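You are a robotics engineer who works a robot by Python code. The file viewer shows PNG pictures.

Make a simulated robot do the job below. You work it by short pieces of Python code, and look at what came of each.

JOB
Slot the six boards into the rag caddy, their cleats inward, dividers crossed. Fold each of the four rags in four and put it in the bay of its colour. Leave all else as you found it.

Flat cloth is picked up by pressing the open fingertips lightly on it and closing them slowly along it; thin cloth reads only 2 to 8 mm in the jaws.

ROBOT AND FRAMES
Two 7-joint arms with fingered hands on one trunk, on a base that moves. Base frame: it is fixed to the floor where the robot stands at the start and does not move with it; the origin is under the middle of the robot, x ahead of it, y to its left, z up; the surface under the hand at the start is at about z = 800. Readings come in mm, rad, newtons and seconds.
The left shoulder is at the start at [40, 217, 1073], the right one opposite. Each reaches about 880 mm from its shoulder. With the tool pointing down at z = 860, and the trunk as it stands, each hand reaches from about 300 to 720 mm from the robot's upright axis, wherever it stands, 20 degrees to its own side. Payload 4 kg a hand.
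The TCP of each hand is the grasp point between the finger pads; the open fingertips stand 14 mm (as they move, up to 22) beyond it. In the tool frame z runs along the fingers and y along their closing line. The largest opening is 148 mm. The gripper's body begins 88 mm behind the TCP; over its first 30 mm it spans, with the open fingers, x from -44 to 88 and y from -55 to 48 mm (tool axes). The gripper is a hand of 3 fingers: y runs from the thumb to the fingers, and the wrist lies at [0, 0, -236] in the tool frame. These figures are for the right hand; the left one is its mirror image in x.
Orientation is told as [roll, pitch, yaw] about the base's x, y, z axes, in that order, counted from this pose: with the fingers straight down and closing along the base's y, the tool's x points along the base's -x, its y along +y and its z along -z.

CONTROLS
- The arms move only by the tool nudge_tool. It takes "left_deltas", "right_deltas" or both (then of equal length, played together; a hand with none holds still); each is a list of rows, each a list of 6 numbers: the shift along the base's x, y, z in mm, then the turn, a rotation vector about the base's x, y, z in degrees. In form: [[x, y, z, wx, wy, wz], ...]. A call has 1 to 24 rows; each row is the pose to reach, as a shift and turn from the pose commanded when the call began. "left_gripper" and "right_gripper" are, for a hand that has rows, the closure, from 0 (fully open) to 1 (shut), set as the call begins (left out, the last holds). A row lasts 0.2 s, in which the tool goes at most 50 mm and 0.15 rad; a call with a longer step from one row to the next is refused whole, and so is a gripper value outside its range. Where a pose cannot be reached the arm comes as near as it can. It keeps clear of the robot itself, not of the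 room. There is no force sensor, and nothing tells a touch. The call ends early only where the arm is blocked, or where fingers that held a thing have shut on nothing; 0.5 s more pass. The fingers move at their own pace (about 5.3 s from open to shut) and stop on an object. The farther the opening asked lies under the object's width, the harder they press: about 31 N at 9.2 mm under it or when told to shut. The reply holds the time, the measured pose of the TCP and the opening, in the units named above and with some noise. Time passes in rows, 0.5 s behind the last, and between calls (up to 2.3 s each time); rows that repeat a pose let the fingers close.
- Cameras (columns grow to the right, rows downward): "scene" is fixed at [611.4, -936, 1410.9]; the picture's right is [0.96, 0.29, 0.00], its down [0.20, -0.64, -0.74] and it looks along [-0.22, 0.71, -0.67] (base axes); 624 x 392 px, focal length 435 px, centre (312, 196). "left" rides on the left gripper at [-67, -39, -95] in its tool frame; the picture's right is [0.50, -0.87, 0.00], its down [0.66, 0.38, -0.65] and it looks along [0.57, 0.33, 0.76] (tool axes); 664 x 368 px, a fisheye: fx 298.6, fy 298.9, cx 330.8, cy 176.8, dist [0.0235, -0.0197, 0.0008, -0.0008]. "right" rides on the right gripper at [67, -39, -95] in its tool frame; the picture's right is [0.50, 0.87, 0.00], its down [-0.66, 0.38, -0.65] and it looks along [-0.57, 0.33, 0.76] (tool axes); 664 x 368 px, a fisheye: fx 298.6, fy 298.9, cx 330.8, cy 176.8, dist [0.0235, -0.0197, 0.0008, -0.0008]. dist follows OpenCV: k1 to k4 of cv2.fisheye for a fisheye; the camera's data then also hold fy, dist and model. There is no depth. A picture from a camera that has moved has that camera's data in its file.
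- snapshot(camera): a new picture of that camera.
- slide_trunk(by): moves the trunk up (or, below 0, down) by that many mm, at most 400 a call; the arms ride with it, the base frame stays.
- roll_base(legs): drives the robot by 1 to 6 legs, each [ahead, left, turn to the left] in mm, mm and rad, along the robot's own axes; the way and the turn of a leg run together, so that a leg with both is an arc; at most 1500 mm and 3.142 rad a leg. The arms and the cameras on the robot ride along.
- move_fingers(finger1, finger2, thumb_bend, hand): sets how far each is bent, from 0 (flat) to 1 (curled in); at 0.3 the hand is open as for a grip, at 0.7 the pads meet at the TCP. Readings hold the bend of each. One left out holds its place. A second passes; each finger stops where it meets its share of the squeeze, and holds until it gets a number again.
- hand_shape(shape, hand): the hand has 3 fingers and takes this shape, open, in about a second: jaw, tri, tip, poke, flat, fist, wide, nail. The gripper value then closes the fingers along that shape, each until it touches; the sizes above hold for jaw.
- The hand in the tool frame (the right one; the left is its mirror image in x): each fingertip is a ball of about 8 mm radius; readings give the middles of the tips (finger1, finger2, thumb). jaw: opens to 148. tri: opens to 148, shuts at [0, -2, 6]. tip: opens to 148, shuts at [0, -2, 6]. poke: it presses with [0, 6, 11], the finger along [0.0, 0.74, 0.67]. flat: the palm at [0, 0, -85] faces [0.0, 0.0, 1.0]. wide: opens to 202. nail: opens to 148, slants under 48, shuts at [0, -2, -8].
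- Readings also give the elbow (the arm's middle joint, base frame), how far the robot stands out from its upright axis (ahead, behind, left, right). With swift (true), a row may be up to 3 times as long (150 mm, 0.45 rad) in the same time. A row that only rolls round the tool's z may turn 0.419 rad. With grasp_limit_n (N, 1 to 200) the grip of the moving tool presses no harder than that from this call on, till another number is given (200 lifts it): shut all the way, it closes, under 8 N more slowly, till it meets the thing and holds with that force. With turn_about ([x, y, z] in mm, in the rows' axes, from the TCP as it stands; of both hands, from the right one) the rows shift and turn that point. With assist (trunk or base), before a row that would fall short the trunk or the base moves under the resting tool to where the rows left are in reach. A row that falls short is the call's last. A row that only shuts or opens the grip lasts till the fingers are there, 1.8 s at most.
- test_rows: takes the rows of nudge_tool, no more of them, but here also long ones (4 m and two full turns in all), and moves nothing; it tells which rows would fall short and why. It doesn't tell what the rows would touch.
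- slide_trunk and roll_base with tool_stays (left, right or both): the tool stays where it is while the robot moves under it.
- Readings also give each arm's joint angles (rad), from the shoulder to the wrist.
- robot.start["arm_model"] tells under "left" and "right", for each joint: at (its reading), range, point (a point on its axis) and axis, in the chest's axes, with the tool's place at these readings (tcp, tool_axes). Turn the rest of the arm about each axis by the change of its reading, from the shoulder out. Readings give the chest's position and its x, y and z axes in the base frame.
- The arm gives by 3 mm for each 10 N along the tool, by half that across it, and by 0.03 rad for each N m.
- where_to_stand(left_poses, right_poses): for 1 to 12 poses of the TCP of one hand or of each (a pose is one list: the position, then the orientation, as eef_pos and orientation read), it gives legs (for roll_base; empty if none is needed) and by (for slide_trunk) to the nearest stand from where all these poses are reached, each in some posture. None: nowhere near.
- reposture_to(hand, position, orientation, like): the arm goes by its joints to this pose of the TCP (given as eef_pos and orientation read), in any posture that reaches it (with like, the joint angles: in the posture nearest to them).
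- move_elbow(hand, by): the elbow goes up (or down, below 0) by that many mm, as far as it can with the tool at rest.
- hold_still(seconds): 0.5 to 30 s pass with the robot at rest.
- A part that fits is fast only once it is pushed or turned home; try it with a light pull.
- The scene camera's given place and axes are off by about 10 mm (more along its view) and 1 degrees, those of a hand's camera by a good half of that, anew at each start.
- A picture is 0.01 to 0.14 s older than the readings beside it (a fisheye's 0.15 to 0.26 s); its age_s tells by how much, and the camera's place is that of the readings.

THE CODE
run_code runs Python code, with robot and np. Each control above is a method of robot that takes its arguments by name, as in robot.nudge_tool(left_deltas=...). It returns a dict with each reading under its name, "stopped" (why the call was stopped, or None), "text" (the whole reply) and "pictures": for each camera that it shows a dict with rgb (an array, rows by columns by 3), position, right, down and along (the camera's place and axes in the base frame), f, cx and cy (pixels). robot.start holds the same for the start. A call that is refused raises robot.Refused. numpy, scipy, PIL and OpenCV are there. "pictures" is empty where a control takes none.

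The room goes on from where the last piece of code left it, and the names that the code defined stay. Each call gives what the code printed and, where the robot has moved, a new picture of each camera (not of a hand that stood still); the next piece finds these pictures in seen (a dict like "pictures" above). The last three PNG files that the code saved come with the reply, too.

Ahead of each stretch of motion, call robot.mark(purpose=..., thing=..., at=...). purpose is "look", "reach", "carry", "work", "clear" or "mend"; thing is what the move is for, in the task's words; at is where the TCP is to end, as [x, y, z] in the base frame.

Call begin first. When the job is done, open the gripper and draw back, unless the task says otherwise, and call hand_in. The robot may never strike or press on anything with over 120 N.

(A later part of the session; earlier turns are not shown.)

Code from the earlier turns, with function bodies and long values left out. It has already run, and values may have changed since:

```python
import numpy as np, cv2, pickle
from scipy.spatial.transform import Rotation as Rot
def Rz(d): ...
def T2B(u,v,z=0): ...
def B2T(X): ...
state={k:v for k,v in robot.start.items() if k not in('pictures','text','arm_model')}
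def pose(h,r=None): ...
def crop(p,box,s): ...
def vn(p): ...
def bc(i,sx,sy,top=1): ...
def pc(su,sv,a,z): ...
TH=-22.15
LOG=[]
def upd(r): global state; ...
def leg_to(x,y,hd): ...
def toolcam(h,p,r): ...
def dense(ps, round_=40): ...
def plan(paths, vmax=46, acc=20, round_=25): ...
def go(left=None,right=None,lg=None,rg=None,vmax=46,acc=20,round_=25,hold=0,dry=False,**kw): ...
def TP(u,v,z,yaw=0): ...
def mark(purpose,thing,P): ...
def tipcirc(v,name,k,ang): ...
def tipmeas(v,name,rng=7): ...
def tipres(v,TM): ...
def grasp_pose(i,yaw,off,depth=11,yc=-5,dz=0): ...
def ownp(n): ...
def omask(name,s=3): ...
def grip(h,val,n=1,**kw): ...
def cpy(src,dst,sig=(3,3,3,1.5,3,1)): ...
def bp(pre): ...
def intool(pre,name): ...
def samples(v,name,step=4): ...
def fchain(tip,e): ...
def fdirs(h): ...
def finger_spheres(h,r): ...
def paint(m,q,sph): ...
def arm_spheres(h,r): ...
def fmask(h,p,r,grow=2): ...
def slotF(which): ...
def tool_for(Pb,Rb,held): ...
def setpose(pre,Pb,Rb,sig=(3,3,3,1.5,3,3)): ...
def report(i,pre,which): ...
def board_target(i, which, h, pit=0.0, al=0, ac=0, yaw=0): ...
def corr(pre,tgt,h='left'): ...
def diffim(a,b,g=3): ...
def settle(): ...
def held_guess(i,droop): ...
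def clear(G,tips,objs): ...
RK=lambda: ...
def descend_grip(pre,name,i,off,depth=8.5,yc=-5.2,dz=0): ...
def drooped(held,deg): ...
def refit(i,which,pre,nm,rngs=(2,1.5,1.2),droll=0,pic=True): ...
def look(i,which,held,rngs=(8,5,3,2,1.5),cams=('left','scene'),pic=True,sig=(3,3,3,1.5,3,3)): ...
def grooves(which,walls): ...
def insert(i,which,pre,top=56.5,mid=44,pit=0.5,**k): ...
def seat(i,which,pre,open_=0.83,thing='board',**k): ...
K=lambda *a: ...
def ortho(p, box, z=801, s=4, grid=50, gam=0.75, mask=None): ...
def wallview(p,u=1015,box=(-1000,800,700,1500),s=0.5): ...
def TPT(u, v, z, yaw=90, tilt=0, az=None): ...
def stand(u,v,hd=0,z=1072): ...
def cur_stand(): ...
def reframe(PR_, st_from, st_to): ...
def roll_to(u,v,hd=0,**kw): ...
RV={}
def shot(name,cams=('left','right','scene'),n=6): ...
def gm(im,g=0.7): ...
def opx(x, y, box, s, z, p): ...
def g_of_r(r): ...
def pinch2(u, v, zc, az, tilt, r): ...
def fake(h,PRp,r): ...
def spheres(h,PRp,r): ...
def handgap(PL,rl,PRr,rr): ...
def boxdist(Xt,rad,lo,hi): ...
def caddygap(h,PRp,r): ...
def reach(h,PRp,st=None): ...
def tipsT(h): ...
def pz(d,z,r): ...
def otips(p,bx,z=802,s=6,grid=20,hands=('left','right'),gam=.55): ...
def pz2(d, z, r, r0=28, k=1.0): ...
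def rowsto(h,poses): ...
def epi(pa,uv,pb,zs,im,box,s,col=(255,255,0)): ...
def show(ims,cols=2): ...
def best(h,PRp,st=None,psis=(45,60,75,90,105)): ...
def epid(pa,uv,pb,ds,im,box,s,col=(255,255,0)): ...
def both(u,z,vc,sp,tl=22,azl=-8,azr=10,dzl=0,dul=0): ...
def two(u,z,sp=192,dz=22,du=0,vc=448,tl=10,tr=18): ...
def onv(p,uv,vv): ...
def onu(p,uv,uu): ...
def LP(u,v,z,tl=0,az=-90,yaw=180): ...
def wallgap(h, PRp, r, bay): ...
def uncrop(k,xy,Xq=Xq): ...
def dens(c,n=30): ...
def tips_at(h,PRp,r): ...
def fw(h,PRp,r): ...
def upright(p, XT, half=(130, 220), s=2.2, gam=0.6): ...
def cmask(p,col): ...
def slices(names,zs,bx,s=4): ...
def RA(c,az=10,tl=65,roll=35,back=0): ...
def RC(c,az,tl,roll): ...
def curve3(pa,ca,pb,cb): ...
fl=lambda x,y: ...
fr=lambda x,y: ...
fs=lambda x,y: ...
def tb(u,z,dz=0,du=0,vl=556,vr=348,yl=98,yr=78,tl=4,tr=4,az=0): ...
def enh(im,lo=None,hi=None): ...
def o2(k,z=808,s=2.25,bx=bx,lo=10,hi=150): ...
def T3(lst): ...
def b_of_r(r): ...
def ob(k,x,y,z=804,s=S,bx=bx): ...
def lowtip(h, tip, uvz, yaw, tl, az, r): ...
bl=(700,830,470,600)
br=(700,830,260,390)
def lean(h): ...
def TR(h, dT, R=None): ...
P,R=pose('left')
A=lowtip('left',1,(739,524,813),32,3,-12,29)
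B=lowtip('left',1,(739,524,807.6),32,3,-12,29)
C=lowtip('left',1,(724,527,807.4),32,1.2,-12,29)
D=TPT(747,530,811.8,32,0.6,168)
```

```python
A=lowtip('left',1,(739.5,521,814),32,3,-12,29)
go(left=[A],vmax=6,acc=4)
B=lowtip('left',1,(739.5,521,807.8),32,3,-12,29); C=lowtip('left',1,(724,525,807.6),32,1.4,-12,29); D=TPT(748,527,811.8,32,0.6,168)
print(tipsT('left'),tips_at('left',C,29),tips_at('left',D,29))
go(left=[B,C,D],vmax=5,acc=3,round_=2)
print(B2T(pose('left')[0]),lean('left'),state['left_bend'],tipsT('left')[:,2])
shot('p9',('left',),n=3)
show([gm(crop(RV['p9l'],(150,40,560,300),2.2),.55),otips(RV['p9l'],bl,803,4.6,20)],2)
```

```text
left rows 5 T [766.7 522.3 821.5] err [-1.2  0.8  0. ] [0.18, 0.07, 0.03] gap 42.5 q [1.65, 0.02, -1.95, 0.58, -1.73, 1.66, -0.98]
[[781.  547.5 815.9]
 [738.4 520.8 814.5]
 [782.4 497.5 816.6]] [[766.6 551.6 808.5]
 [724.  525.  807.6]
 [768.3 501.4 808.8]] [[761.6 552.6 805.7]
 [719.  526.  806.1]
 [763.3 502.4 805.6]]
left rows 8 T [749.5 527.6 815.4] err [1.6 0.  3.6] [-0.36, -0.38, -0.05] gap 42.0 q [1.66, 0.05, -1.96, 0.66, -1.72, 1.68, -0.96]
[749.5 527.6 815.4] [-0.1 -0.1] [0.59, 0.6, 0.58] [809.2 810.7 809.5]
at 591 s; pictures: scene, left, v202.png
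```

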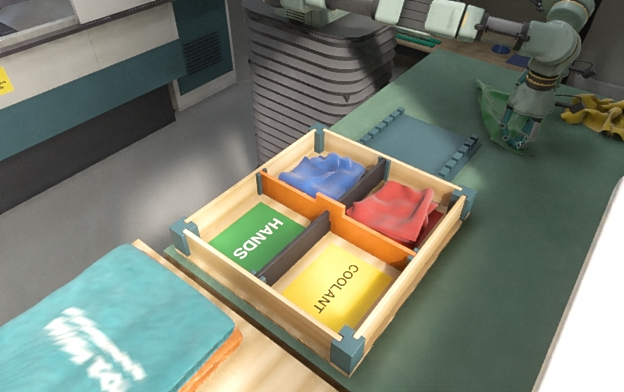

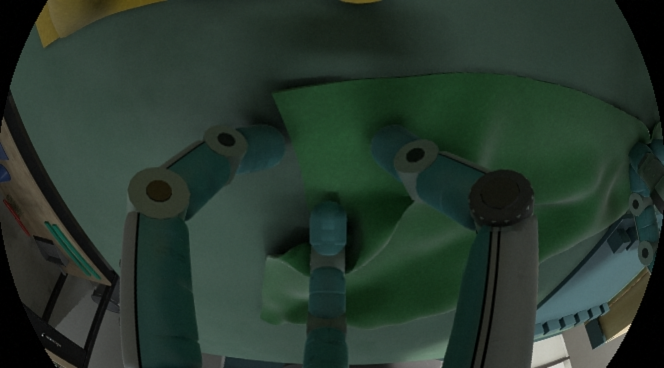

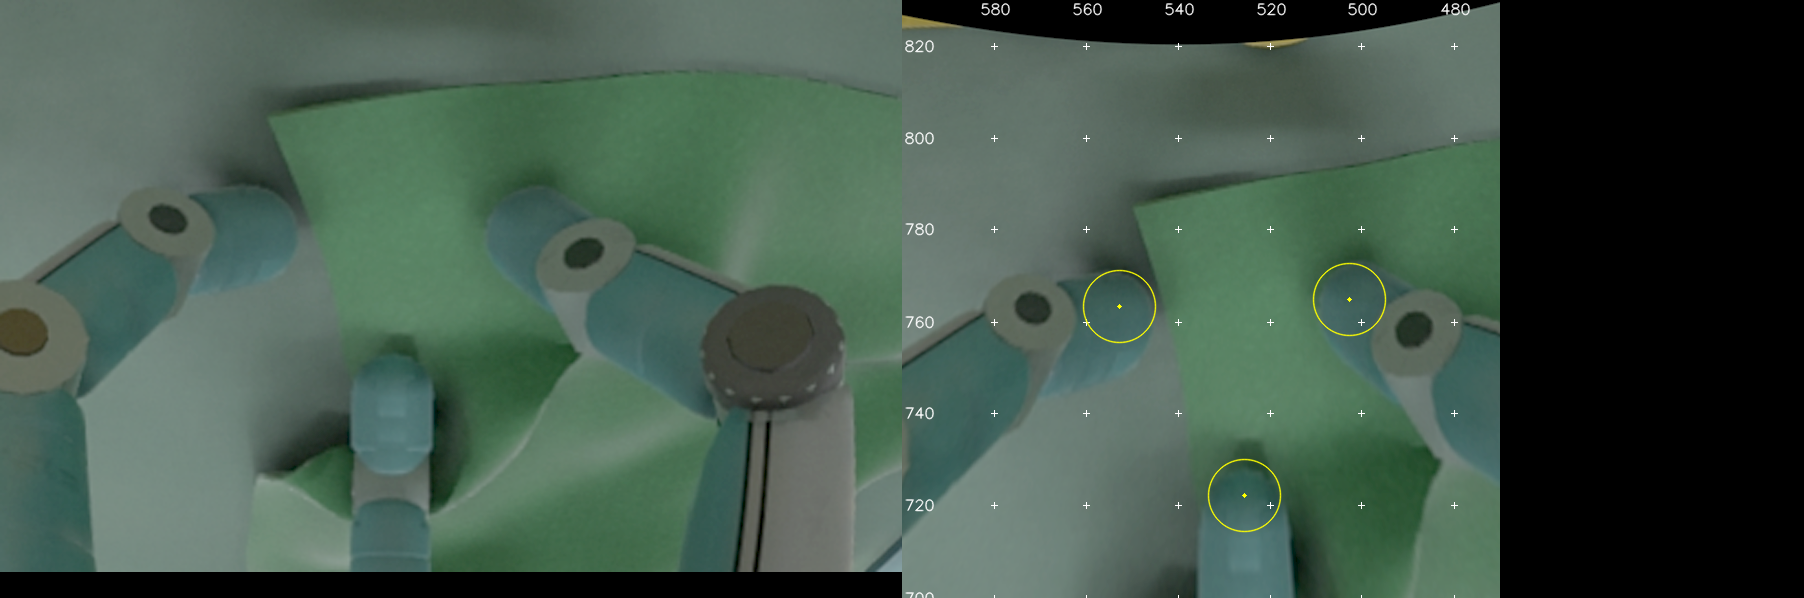

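```python
d=np.array([759.5-748,520.5-527,0]); rot=np.degrees(Rot.from_matrix(TPT(0,0,0,32,0.5,168)[1]@D[1].T).as_rotvec())
print(reach('left',TPT(759.5,520.5,811.8,32,0.5,168)))
rows=[[*T2B(1,-1,6),*(rot*.3)],[*T2B(*(d*0.6+[0,0,8])),*(rot*.7)],[*T2B(*(d+[0,0,7])),*rot],[*T2B(*(d+[0,0,4])),*rot],[*T2B(*(d+[0,0,2])),*rot],[*T2B(*d),*rot]]
r=upd(robot.nudge_tool(left_deltas=[[float(x) for x in w] for w in rows],left_gripper=g_of_r(26.5)))
if 'short' in r['text']: print(r['text'])
print(B2T(pose('left')[0]),lean('left'),state['left_bend'],tipsT('left'))
shot('q0',('left',),n=2)
show([gm(crop(RV['q0l'],(150,40,560,300),2.2),.55),otips(RV['q0l'],bl,803,4.6,20)],2)
```

```text
645.4821208054857
STOPPED stopped in row 4 (left hand): the held thing left the tool; the commanded pose is now the measured one
[760.5 521.2 817.7] [-0.4  0.2] [0.6, 0.6, 0.6] [[772.9 544.1 811.8]
 [734.1 519.1 811.9]
 [773.5 498.8 812.1]]
at 593 s; pictures: scene, left, v203.png
```

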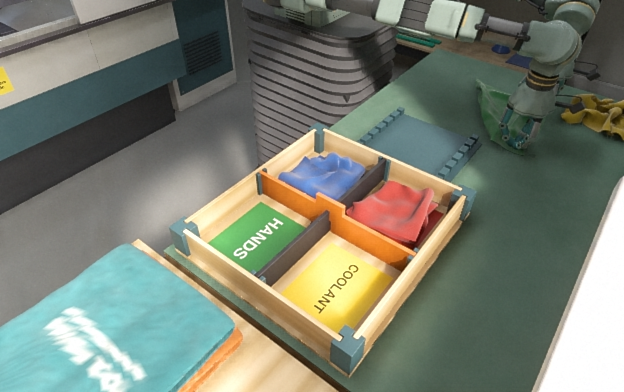

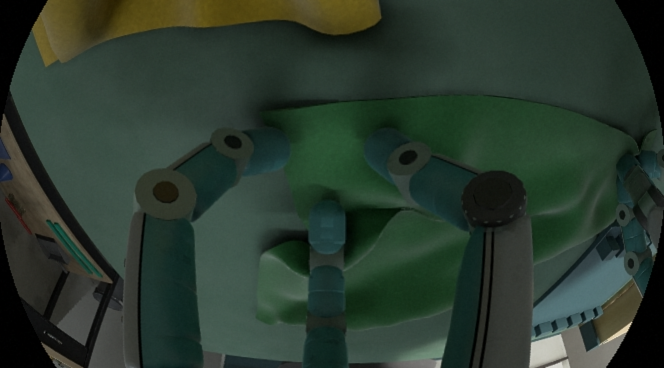

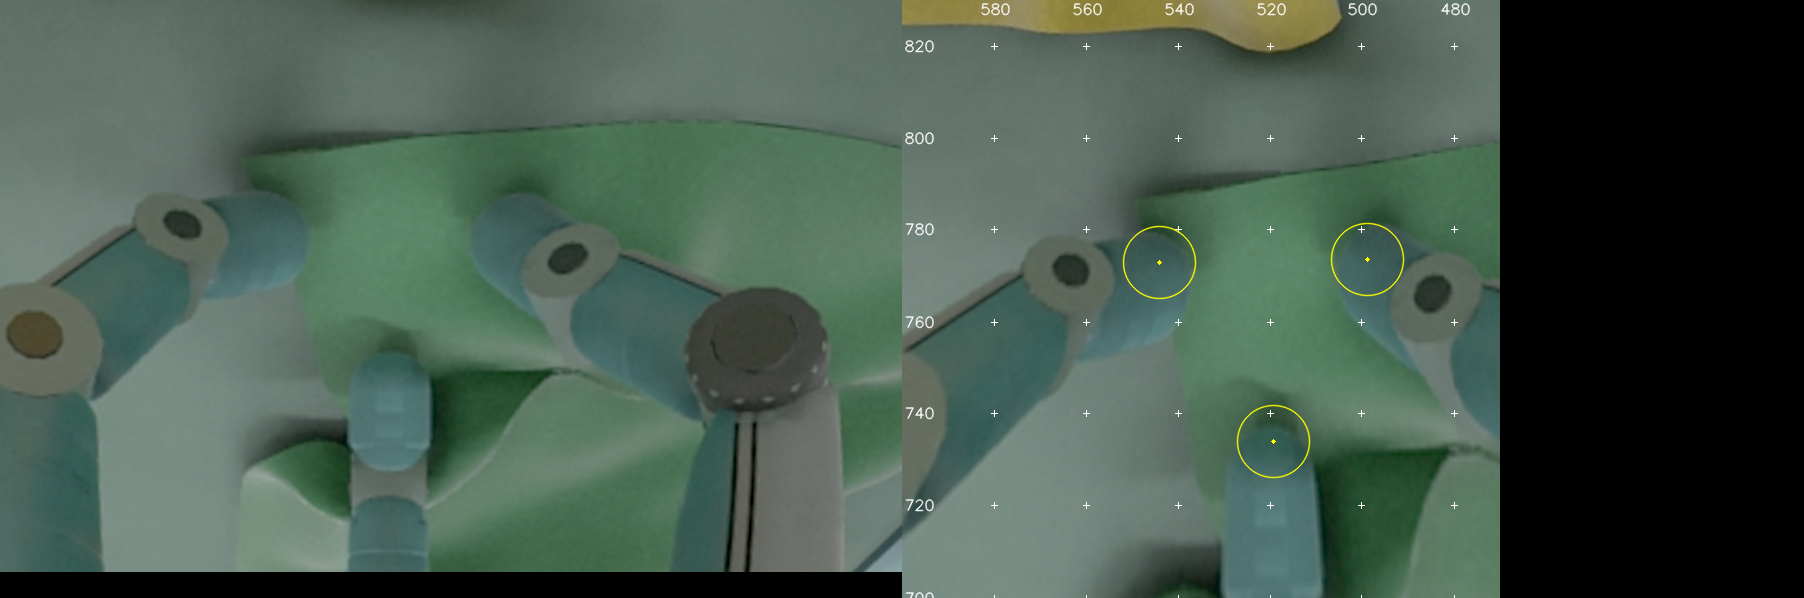

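```python
rot=np.degrees(Rot.from_matrix(TPT(0,0,0,32,0.55,175)[1]@pose('left')[1].T).as_rotvec())
d=np.array([-0.8,-3.3,0])
rows=[[*T2B(*d),*rot],[*T2B(*(d+[0,0,-2.5])),*rot],[*T2B(*(d+[0,0,-4.5])),*rot],[*T2B(*(d+[0,0,-5.9])),*rot]]
r=upd(robot.nudge_tool(left_deltas=[[float(x) for x in w] for w in rows]))
if 'short' in r['text']: print(r['text'])
print(B2T(pose('left')[0]),lean('left'),state['left_bend'],tipsT('left'))
r=upd(robot.nudge_tool(left_deltas=[[0,0,0,0,0,0]]*4,left_gripper=g_of_r(17),grasp_limit_n=7))
print(B2T(pose('left')[0]),lean('left'),state['left_bend'],tipsT('left')[:,2],state['left_finger_gap'])
shot('q1',('left',),n=2)
show([gm(crop(RV['q1l'],(150,40,560,300),2.2),.55),otips(RV['q1l'],bl,803,4.6,20)],2)
```

```text
[760.4 518.  815.8] [-0.6 -0.1] [0.6, 0.6, 0.6] [[772.7 540.9 809.7]
 [734.  515.9 810.1]
 [773.4 495.6 810.3]]
[760.2 516.7 813.7] [-0.7 -0.2] [0.7, 0.71, 0.66] [810.1 810.1 809.3] 15.4
at 596 s; pictures: scene, left, v204.png
```

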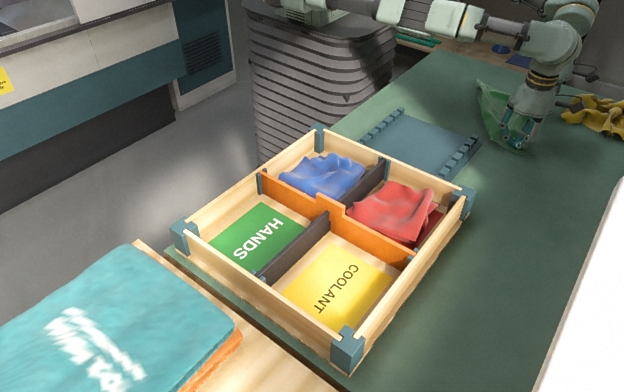

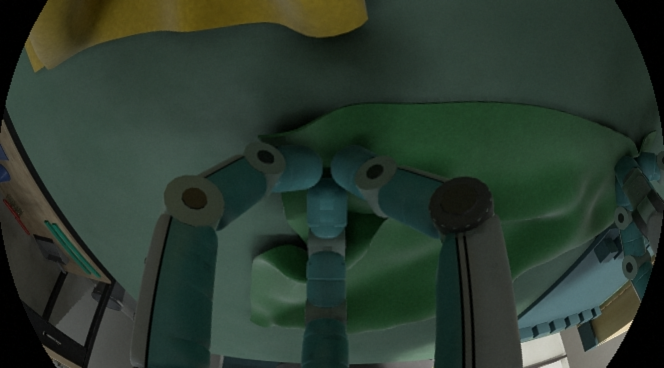

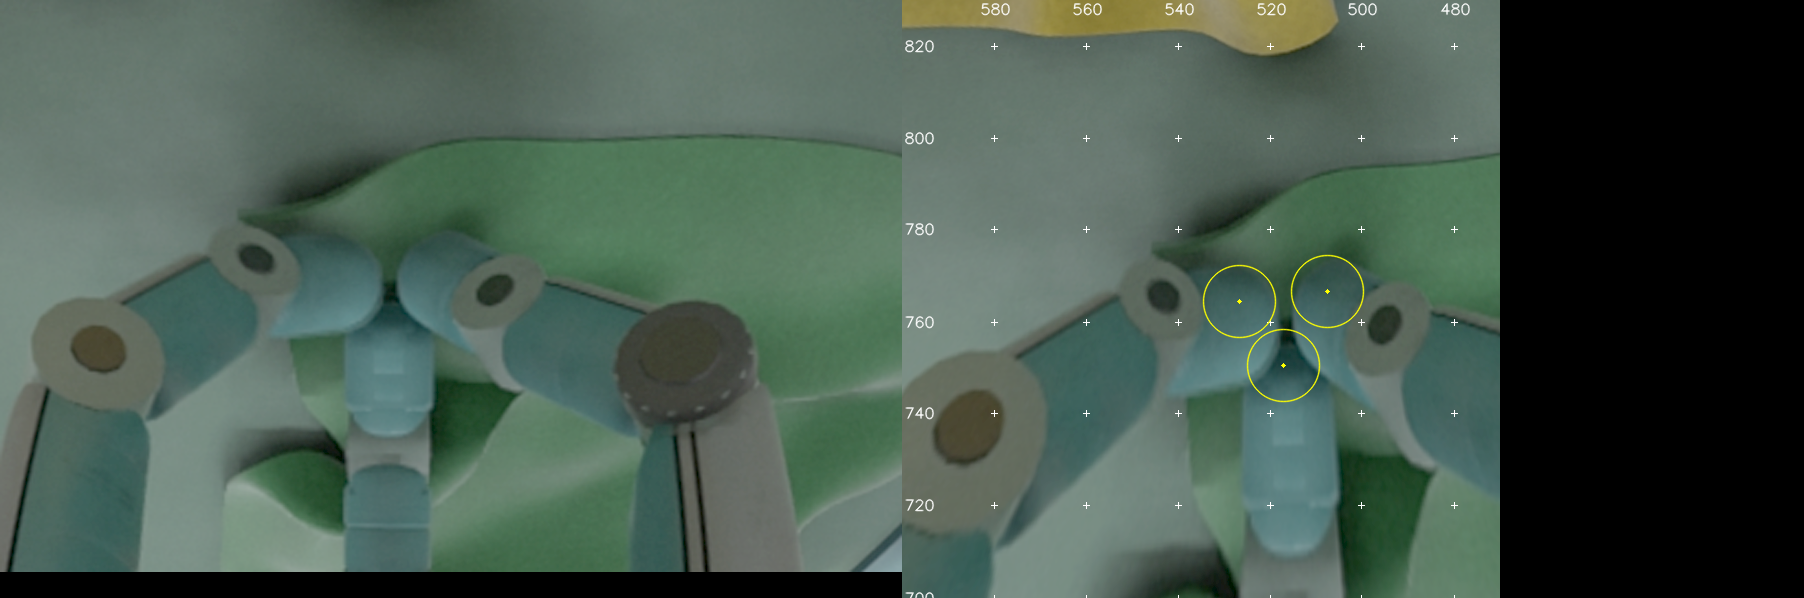

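```python
shot('q1',('left','right'),n=10)
show([enh(crop(RV['q1l'],(240,90,420,240),6),10,120),enh(crop(RV['q1r'],(270,80,430,220),6),10,120)],2)
```

```text
scaled 0.88
at 596 s; pictures: v205.png
```

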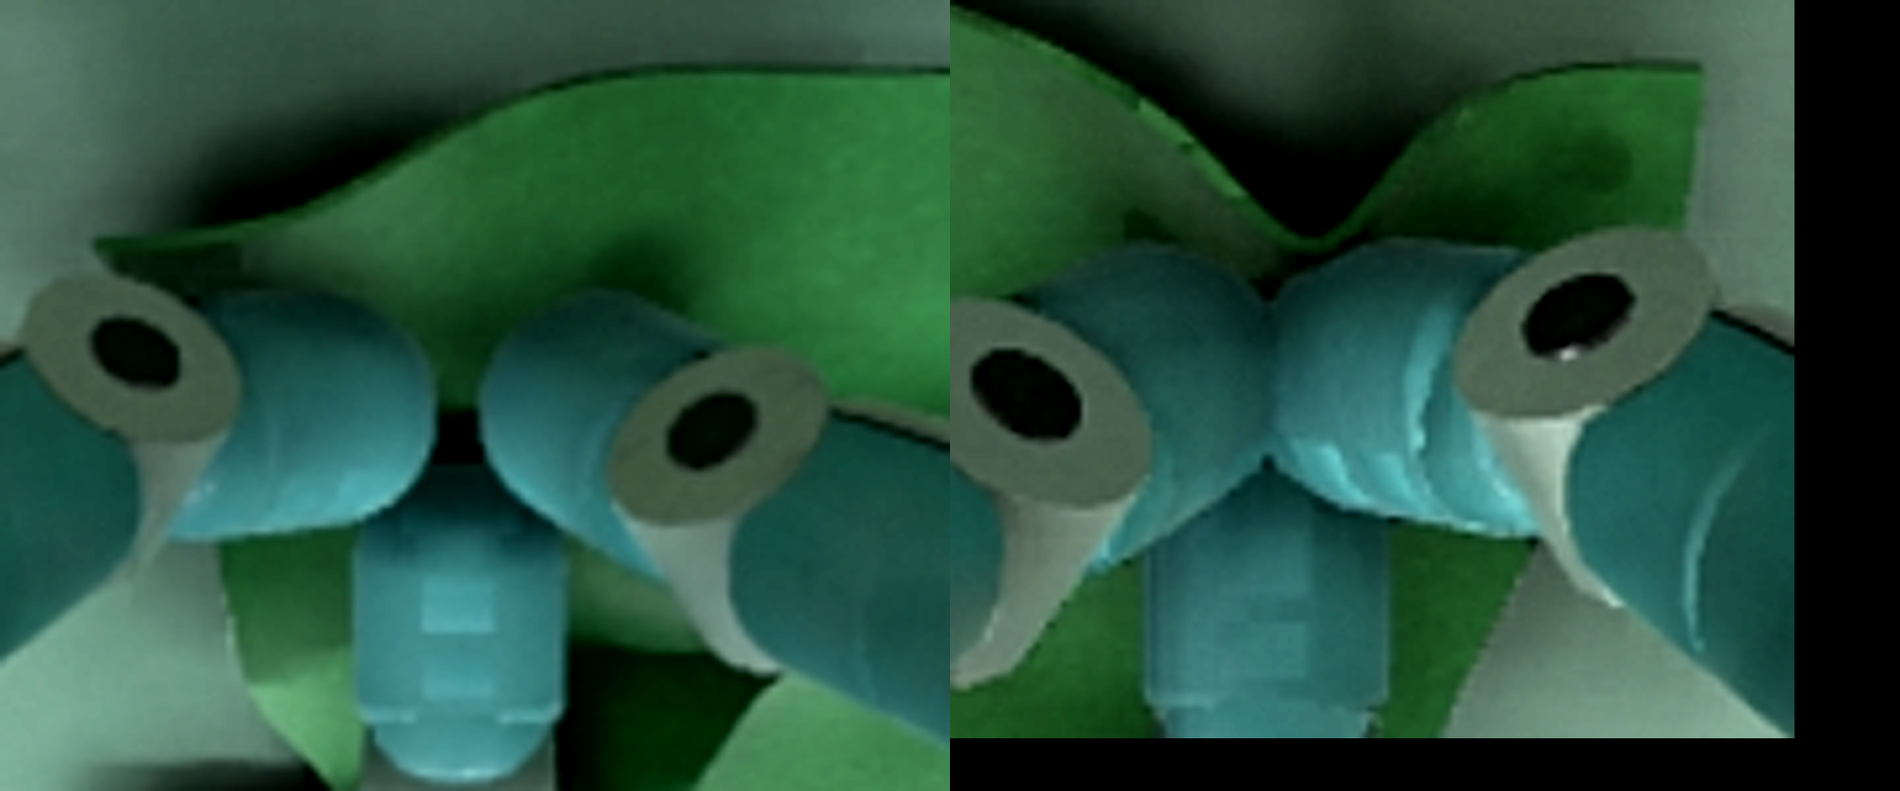

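```python
mark('mend','green rag',T2B(728,526,815))
fr=[0.15,0.4,0.65,0.88,1.0]
L=[[float(x) for x in (*T2B(-33*f,12*f,0),0,0,0)] for f in fr]
Rr=[[float(x) for x in (*T2B(-36*f,7*f,min(1,3*f)*2.5),0,0,0)] for f in fr]
r=upd(robot.nudge_tool(left_deltas=L,right_deltas=Rr,grasp_limit_n=200))
if 'short' in r['text']: print(r['text'])
for h in ('left','right'): print(h,tipsT(h)[:,2],lean(h),B2T(pose(h)[0]),state[h+'_bend'])
shot('q2',('left','right'),n=3)
bl=(670,800,460,590); br=(670,800,270,400)
show([otips(RV['q2l'],bl,803,4.6,20),otips(RV['q2r'],br,803,4.6,20)],2)
```

```text
left [810.1 810.5 809.4] [-0.1 -0.3] [725.8 529.5 815.4] [0.66, 0.67, 0.66]
right [811.5 812.5 812.2] [-0.6  0.3] [733.9 328.9 817. ] [0.7, 0.71, 0.7]
at 598 s; pictures: scene, right, left, v206.png
```

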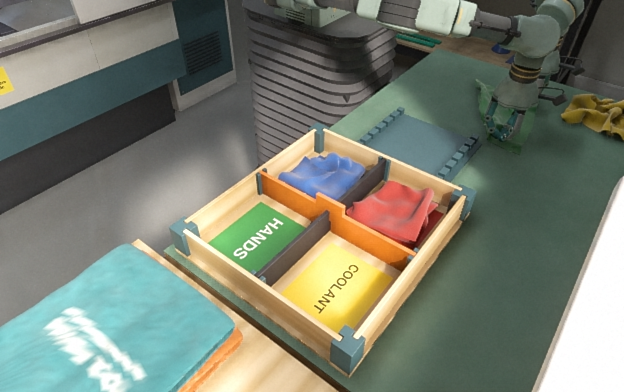

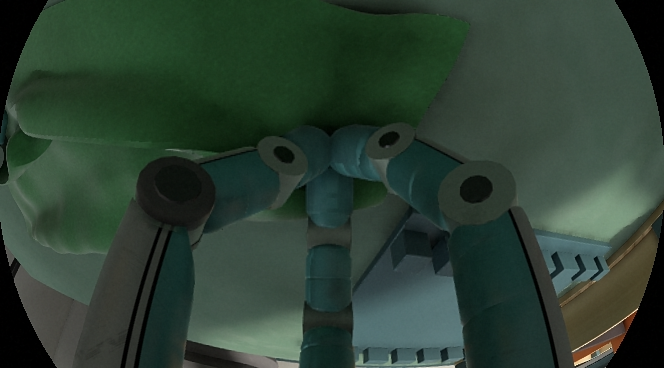

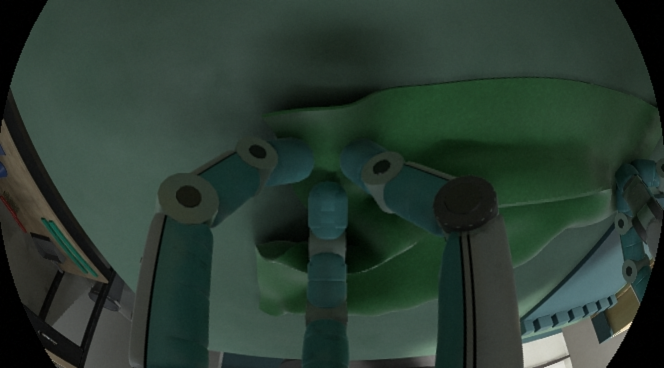

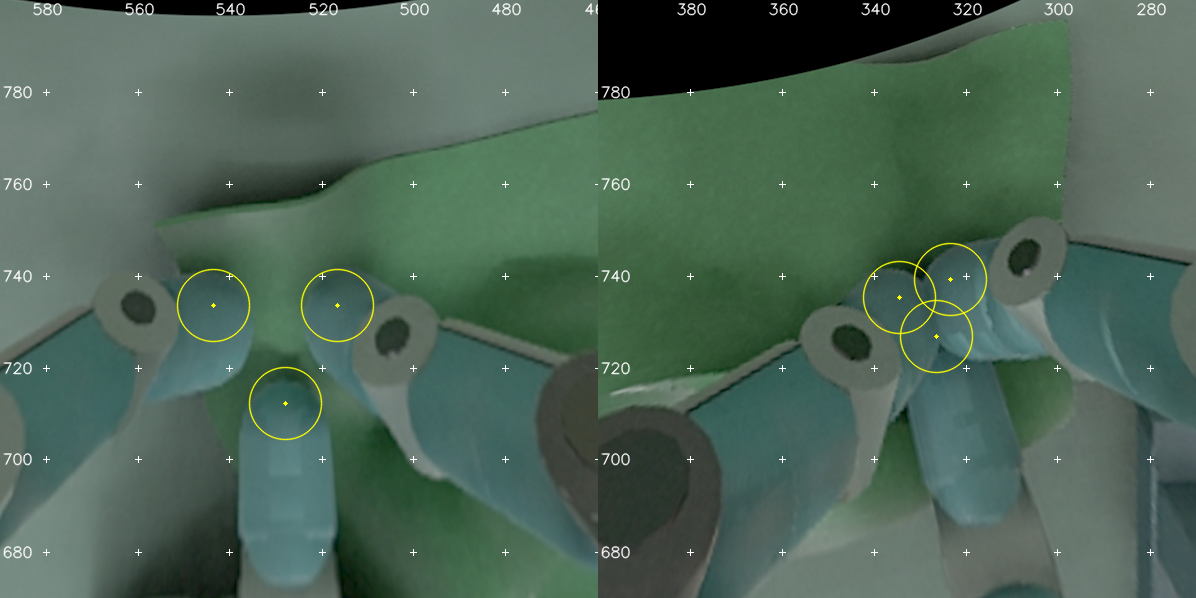

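```python
r_=34; sp=r_*np.sqrt(3)
def pairpose(outer,az,side,zc,tl=2,r=r_):
    # az: outward normal of the held edge; side=+1: the corner is on the left
    t=np.array([-np.sin(np.radians(az)),np.cos(np.radians(az))]); m=np.array(outer)-side*t*r*np.sqrt(3)/2
    return pinch2(m[0],m[1],zc,az,tl,r)
GL=pairpose((737.5,544.5),15,1,813.5); GR=pairpose((779,305.5),9,-1,813.5,3.5)
print(tips_at('left',GL,r_),tips_at('right',GR,r_),reach('left',GL),reach('right',GR),handgap(GL,r_,GR,r_))
PL,RL_=pose('left'); PRr,RR_=pose('right')
up=np.array([0,0,1.])
Lw=[(PL+up*22,RL_),(GL[0]+up*28,GL[1]),(GL[0]+up*14,GL[1])]; Rw=[(PRr+up*22,RR_),(GR[0]+up*28,GR[1]),(GR[0]+up*14,GR[1])]
go(left=Lw,right=Rw,dry=True)
```

```text
[[737.5 544.5 813.5]
 [752.7 487.6 813.5]
 [794.4 529.3 815.3]] [[779.  305.5 813.5]
 [769.8 363.7 813.5]
 [824.7 342.5 816.6]] 636.9787926404907 652.3355187388462 65.7559068053077
12 rows; right hand would fall short: row 10, 11, 12 (row 10: the arm is stretched; short by 4.0 mm and 0.052 rad; no clear posture reaches the last pose from here; it does with the base 100.0 mm ahead and 0.0 to the left; it does with the tool turned by [-0.052, -0.262, 0.0] rad about the base axes; with assist the robot looks for a place from which the rows are in reach)
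left fingertips at the last pose, as now bent (base frame): [[895.0, 210.0, 825.0], [894.0, 184.0, 826.0], [916.0, 194.0, 825.0]]
right fingertips at the last pose, as now bent (base frame): [[855.0, 8.0, 830.0], [858.0, 21.0, 831.0], [867.0, 13.0, 830.0]]
at 598 s; pictures: scene
```

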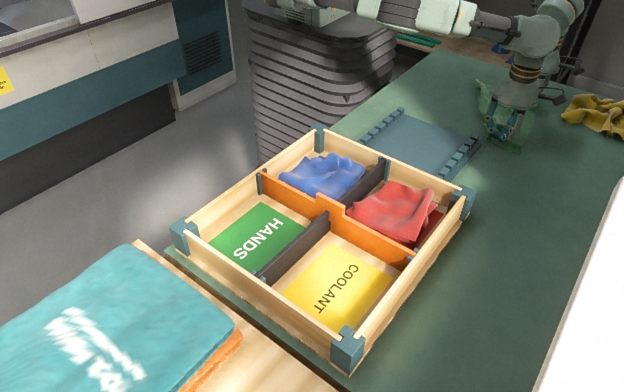

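```python
GL=pairpose((737.5,544.5),15,1,813.5,3); GR=pairpose((779,305.5),9,-1,813.5,7)
print(reach('left',GL),reach('right',GR))
Lw=[(PL+up*22,RL_),(GL[0]+up*26,GL[1]),(GL[0]+up*8,GL[1])]; Rw=[(PRr+up*22,RR_),(GR[0]+up*26,GR[1]),(GR[0]+up*8,GR[1])]
mark('mend','green rag',GL[0])
t=go(left=Lw,right=Rw,dry=True)
if 'every row' in t:
    go(left=Lw,right=Rw,vmax=30,acc=10,round_=12,lg=g_of_r(r_),rg=g_of_r(r_))
    settle()
    for h in ('left','right'): print(h,tipsT(h),lean(h),B2T(pose(h)[0]),state[h+'_bend'])
    shot('q3',('left','right'),n=4)
    bl=(690,820,450,580); br=(710,840,270,400)
    show([otips(RV['q3l'],bl,803,4.6,20),otips(RV['q3r'],br,803,4.6,20),gm(RV['q3l']['rgb'],.55),gm(RV['q3r']['rgb'],.55)],2)
```

```text
633.2551411153273 637.55189914018
12 rows; every row is in reach
left fingertips at the last pose, as now bent (base frame): [[895.0, 210.0, 820.0], [894.0, 184.0, 820.0], [916.0, 194.0, 820.0]]
right fingertips at the last pose, as now bent (base frame): [[855.0, 8.0, 824.0], [857.0, 21.0, 825.0], [867.0, 13.0, 826.0]]
left rows 18 T [760.6 520.6 824.9] err [-0.4  0.4 -3.5] [-0.04, 0.6, -0.17] gap 51.1 q [1.66, 0.03, -1.93, 0.64, -1.78, 1.68, 0.33]
right rows 18 T [790.  337.4 829.8] err [-0.2  0.5  0.3] [0.17, -0.03, -0.07] gap 52.1 q [1.65, 0.07, -1.92, 0.58, -1.75, 1.59, -0.14]
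left [[736.8 544.7 817.7]
 [752.1 488.2 818.1]
 [794.5 529.2 820.3]] [2.4 0.5] [760.7 520.7 824.9] [0.56, 0.56, 0.56]
right [[778.7 306.  822.1]
 [769.3 364.7 821.3]
 [823.1 342.5 827.7]] [6.9 1.2] [790.1 337.4 829.9] [0.56, 0.56, 0.56]
at 603 s; pictures: scene, right, left, v207.png
```

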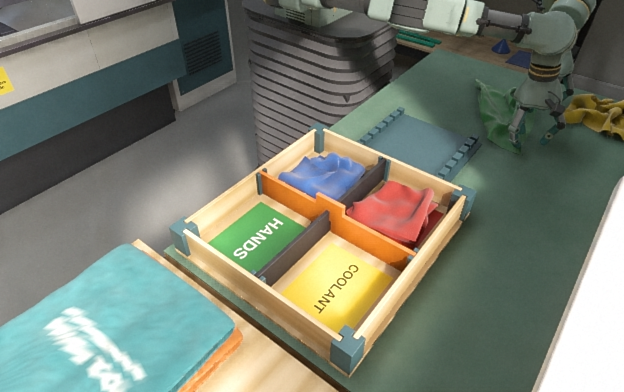

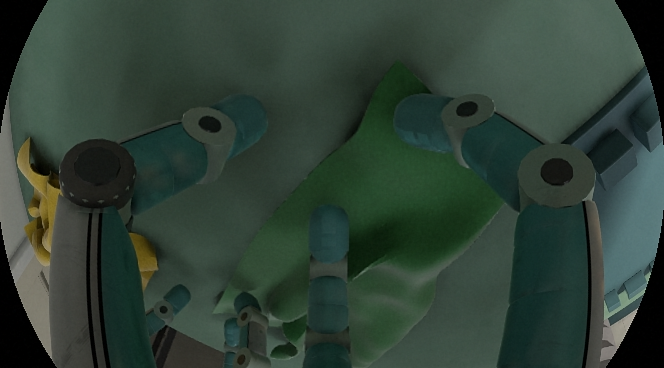

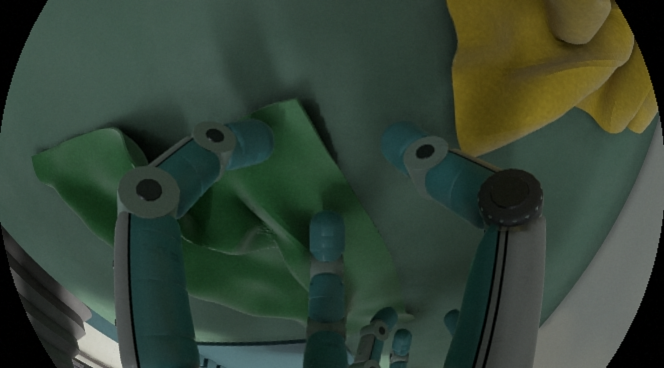

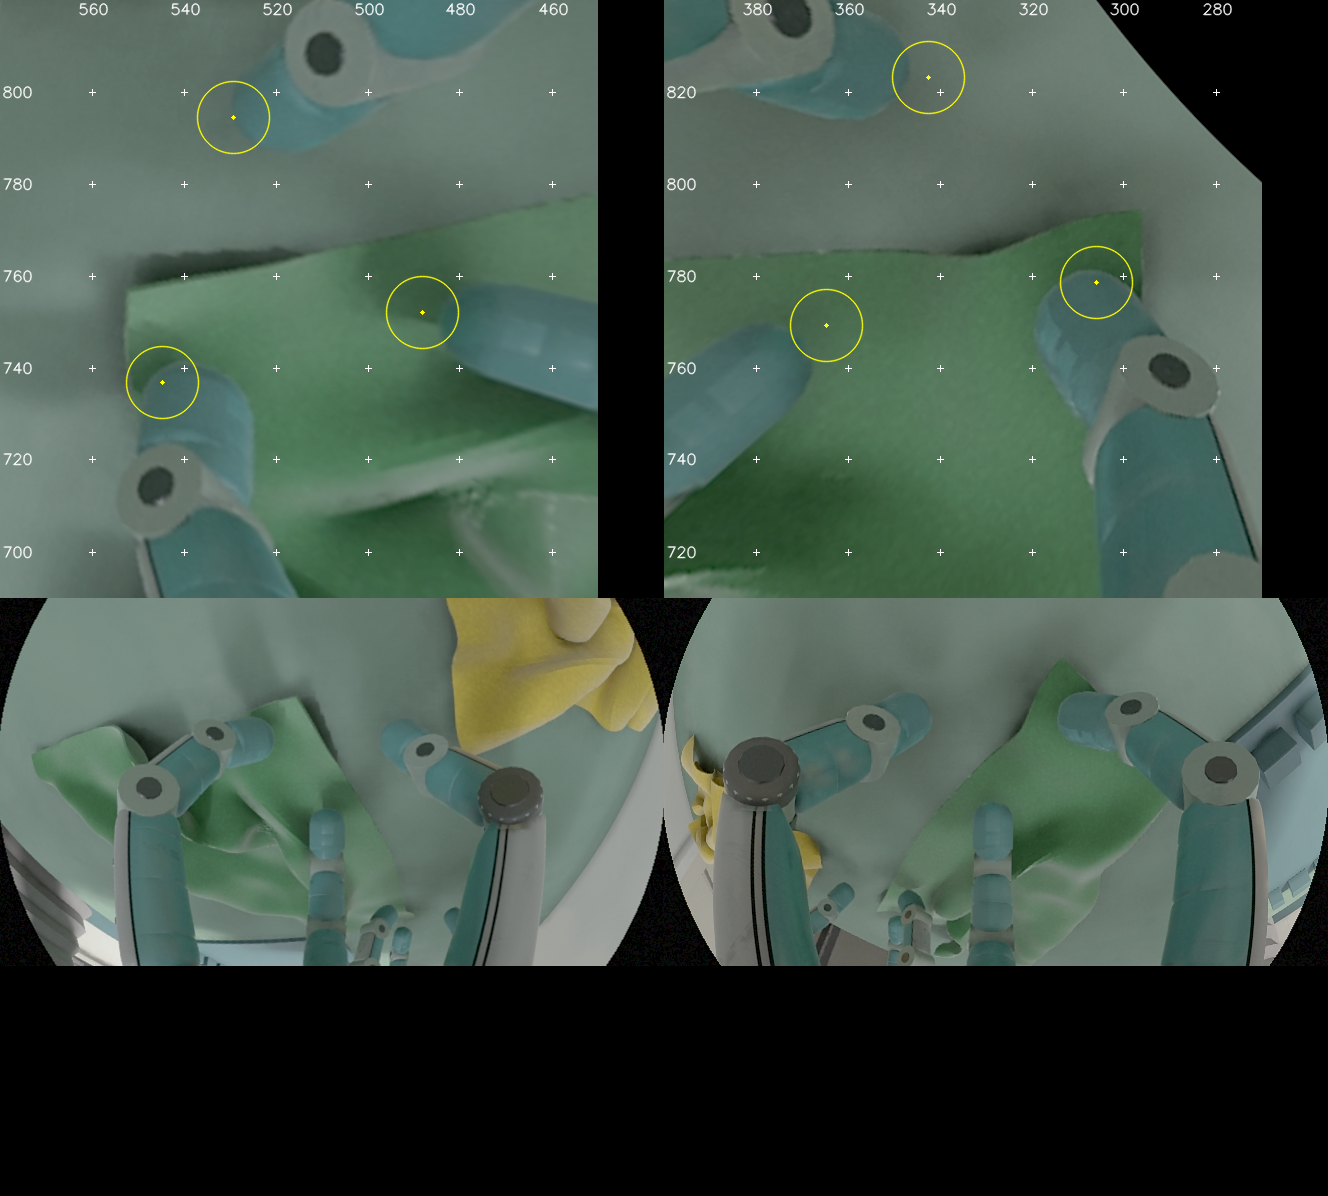

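```python
fr=[0.3,0.55,0.75,0.9,1.0]
L=[[float(x) for x in (*T2B(3*min(1,2*f),0,-12.6*f),0,0,0)] for f in fr]
Rr=[[float(x) for x in (*T2B(0,0,-16.7*f),0,0,0)] for f in fr]
mark('work','green rag',T2B(763,521,816))
r=upd(robot.nudge_tool(left_deltas=L,right_deltas=Rr))
if 'short' in r['text']: print(r['text'])
for h in ('left','right'): print(h,tipsT(h)[:,2],lean(h),B2T(pose(h)[0]),state[h+'_bend'])
for h in ('left','right'):
    upd(robot.move_fingers(finger1=0.72,finger2=0.72,hand=h))
for h in ('left','right'): print(h,tipsT(h),lean(h),B2T(pose(h)[0]),state[h+'_bend'])
shot('q4',('left','right'),n=4)
show([enh(crop(RV['q4l'],(230,70,430,250),4.6),10,120),enh(crop(RV['q4r'],(240,50,440,230),4.6),10,120)],2)
```

```text
left [809.  809.5 811.6] [2.5 0.5] [763.3 520.6 816.2] [0.56, 0.56, 0.56]
right [809.3 810.6 815.5] [6.9 1.2] [789.9 337.1 817.7] [0.56, 0.56, 0.56]
left [[756.6 528.2 810.1]
 [762.6 516.9 810.8]
 [796.6 529.9 810.3]] [2.4 0.8] [762.8 521.4 814.9] [0.7, 0.72, 0.56]
right [[783.1 321.2 809.2]
 [787.6 337.7 812.7]
 [822.8 339.2 815.3]] [6.8 0.5] [789.8 334.2 817.5] [0.66, 0.72, 0.56]
at 608 s; pictures: scene, right, left, v208.png
```

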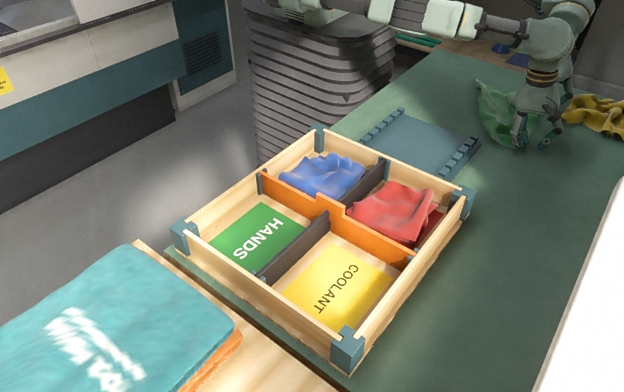

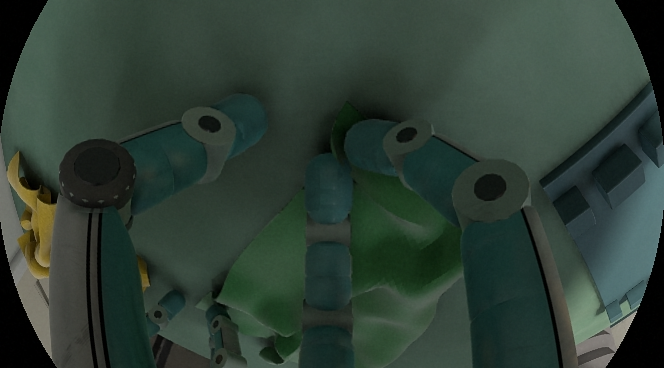

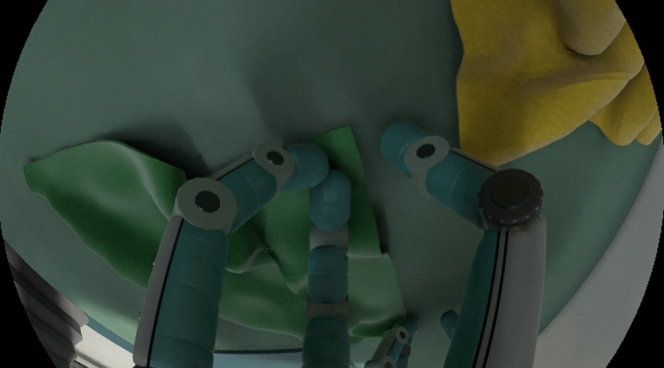

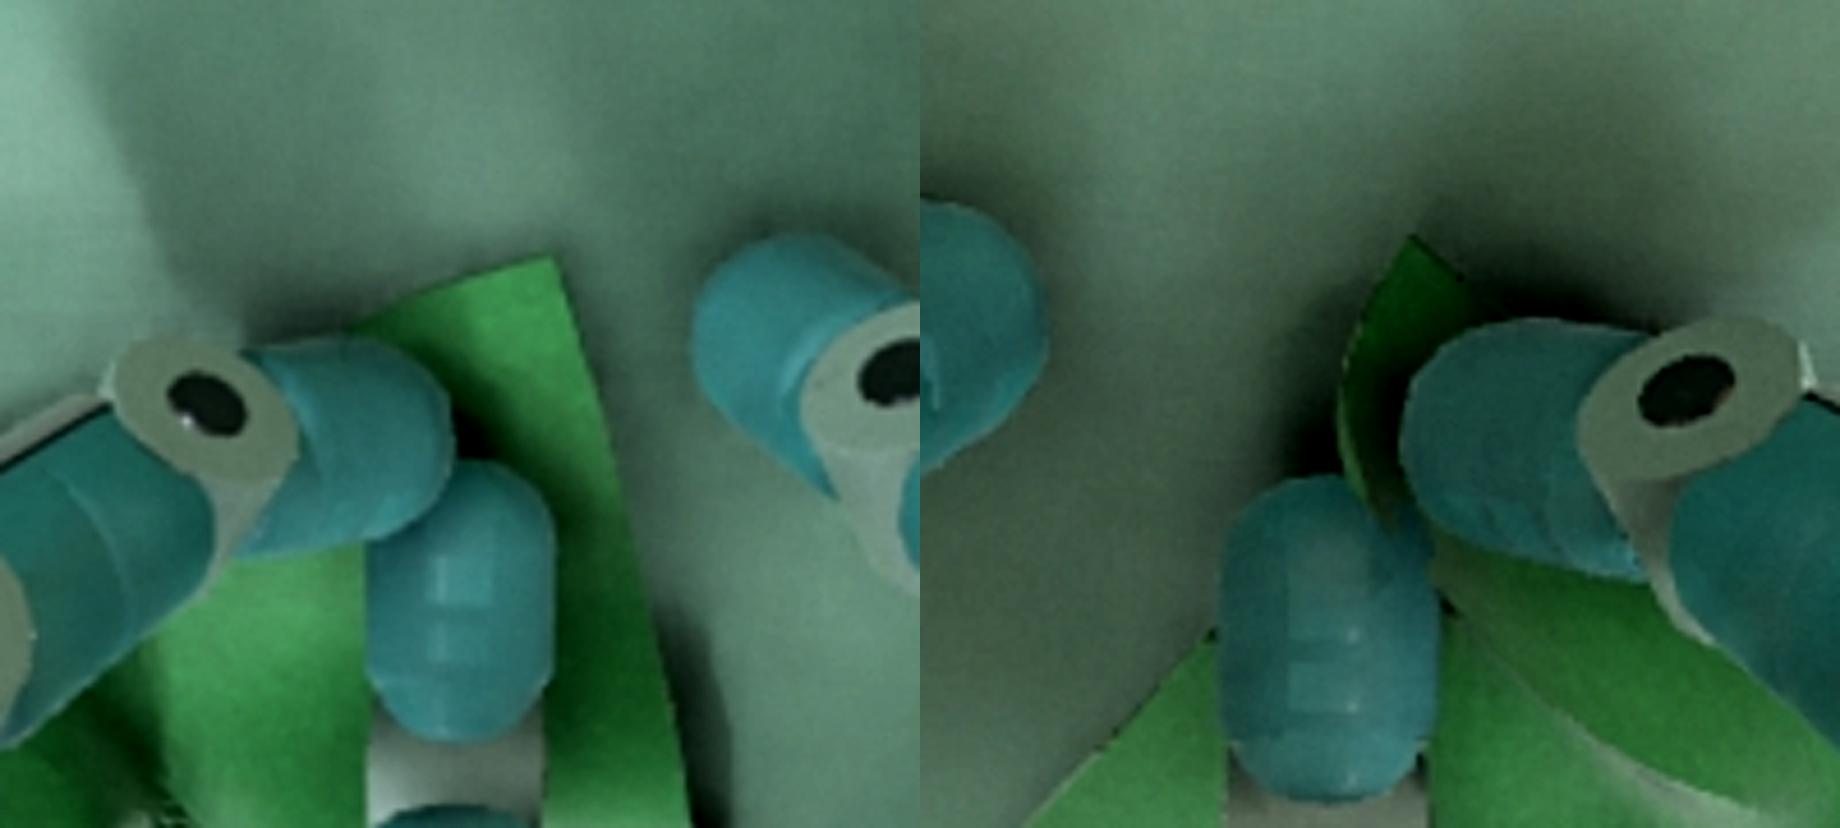

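```python
upd(robot.move_fingers(finger1=0.72,hand='right')); print(tipsT('right'),state['right_bend'])
shot('q5',('right',),n=4)
mark('work','green rag',T2B(780,337,850))
fr=[0.15,0.4,0.7,0.9,1.0]
L=[[float(x) for x in (*T2B(0,8*f*f,30*f),0,0,0)] for f in fr]
Rr=[[float(x) for x in (*T2B(-10*f*f,0,36*f),0,0,0)] for f in fr]
r=upd(robot.nudge_tool(left_deltas=L,right_deltas=Rr,left_gripper=g_of_r(34)))
if 'short' in r['text']: print(r['text'])
settle()
for h in ('left','right'): print(h,tipsT(h),lean(h),B2T(pose(h)[0]),state[h+'_bend'])
shot('q6',n=5)
bl=(690,820,440,570)
show([enh(crop(RV['q5r'],(240,50,440,230),4.6),10,120),enh(crop(RV['q6r'],(240,50,440,230),4.6),10,120),otips(RV['q6l'],bl,803,5,20),gm(RV['q6l']['rgb'],.55)],2)
```

```text
[[785.9 325.4 809.6]
 [787.4 341.  812.9]
 [822.4 340.3 814.6]] [0.68, 0.72, 0.56]
left [[740.  553.3 835.2]
 [755.  496.1 835.5]
 [798.2 537.  837.2]] [2.4 0.5] [764.4 528.6 841.8] [0.56, 0.56, 0.56]
right [[776.8 328.  841.6]
 [779.3 343.8 844.8]
 [813.2 343.  846.6]] [6.8 1.1] [780.1 338.  848.8] [0.68, 0.72, 0.56]
at 612 s; pictures: scene, right, left, v209.png
```

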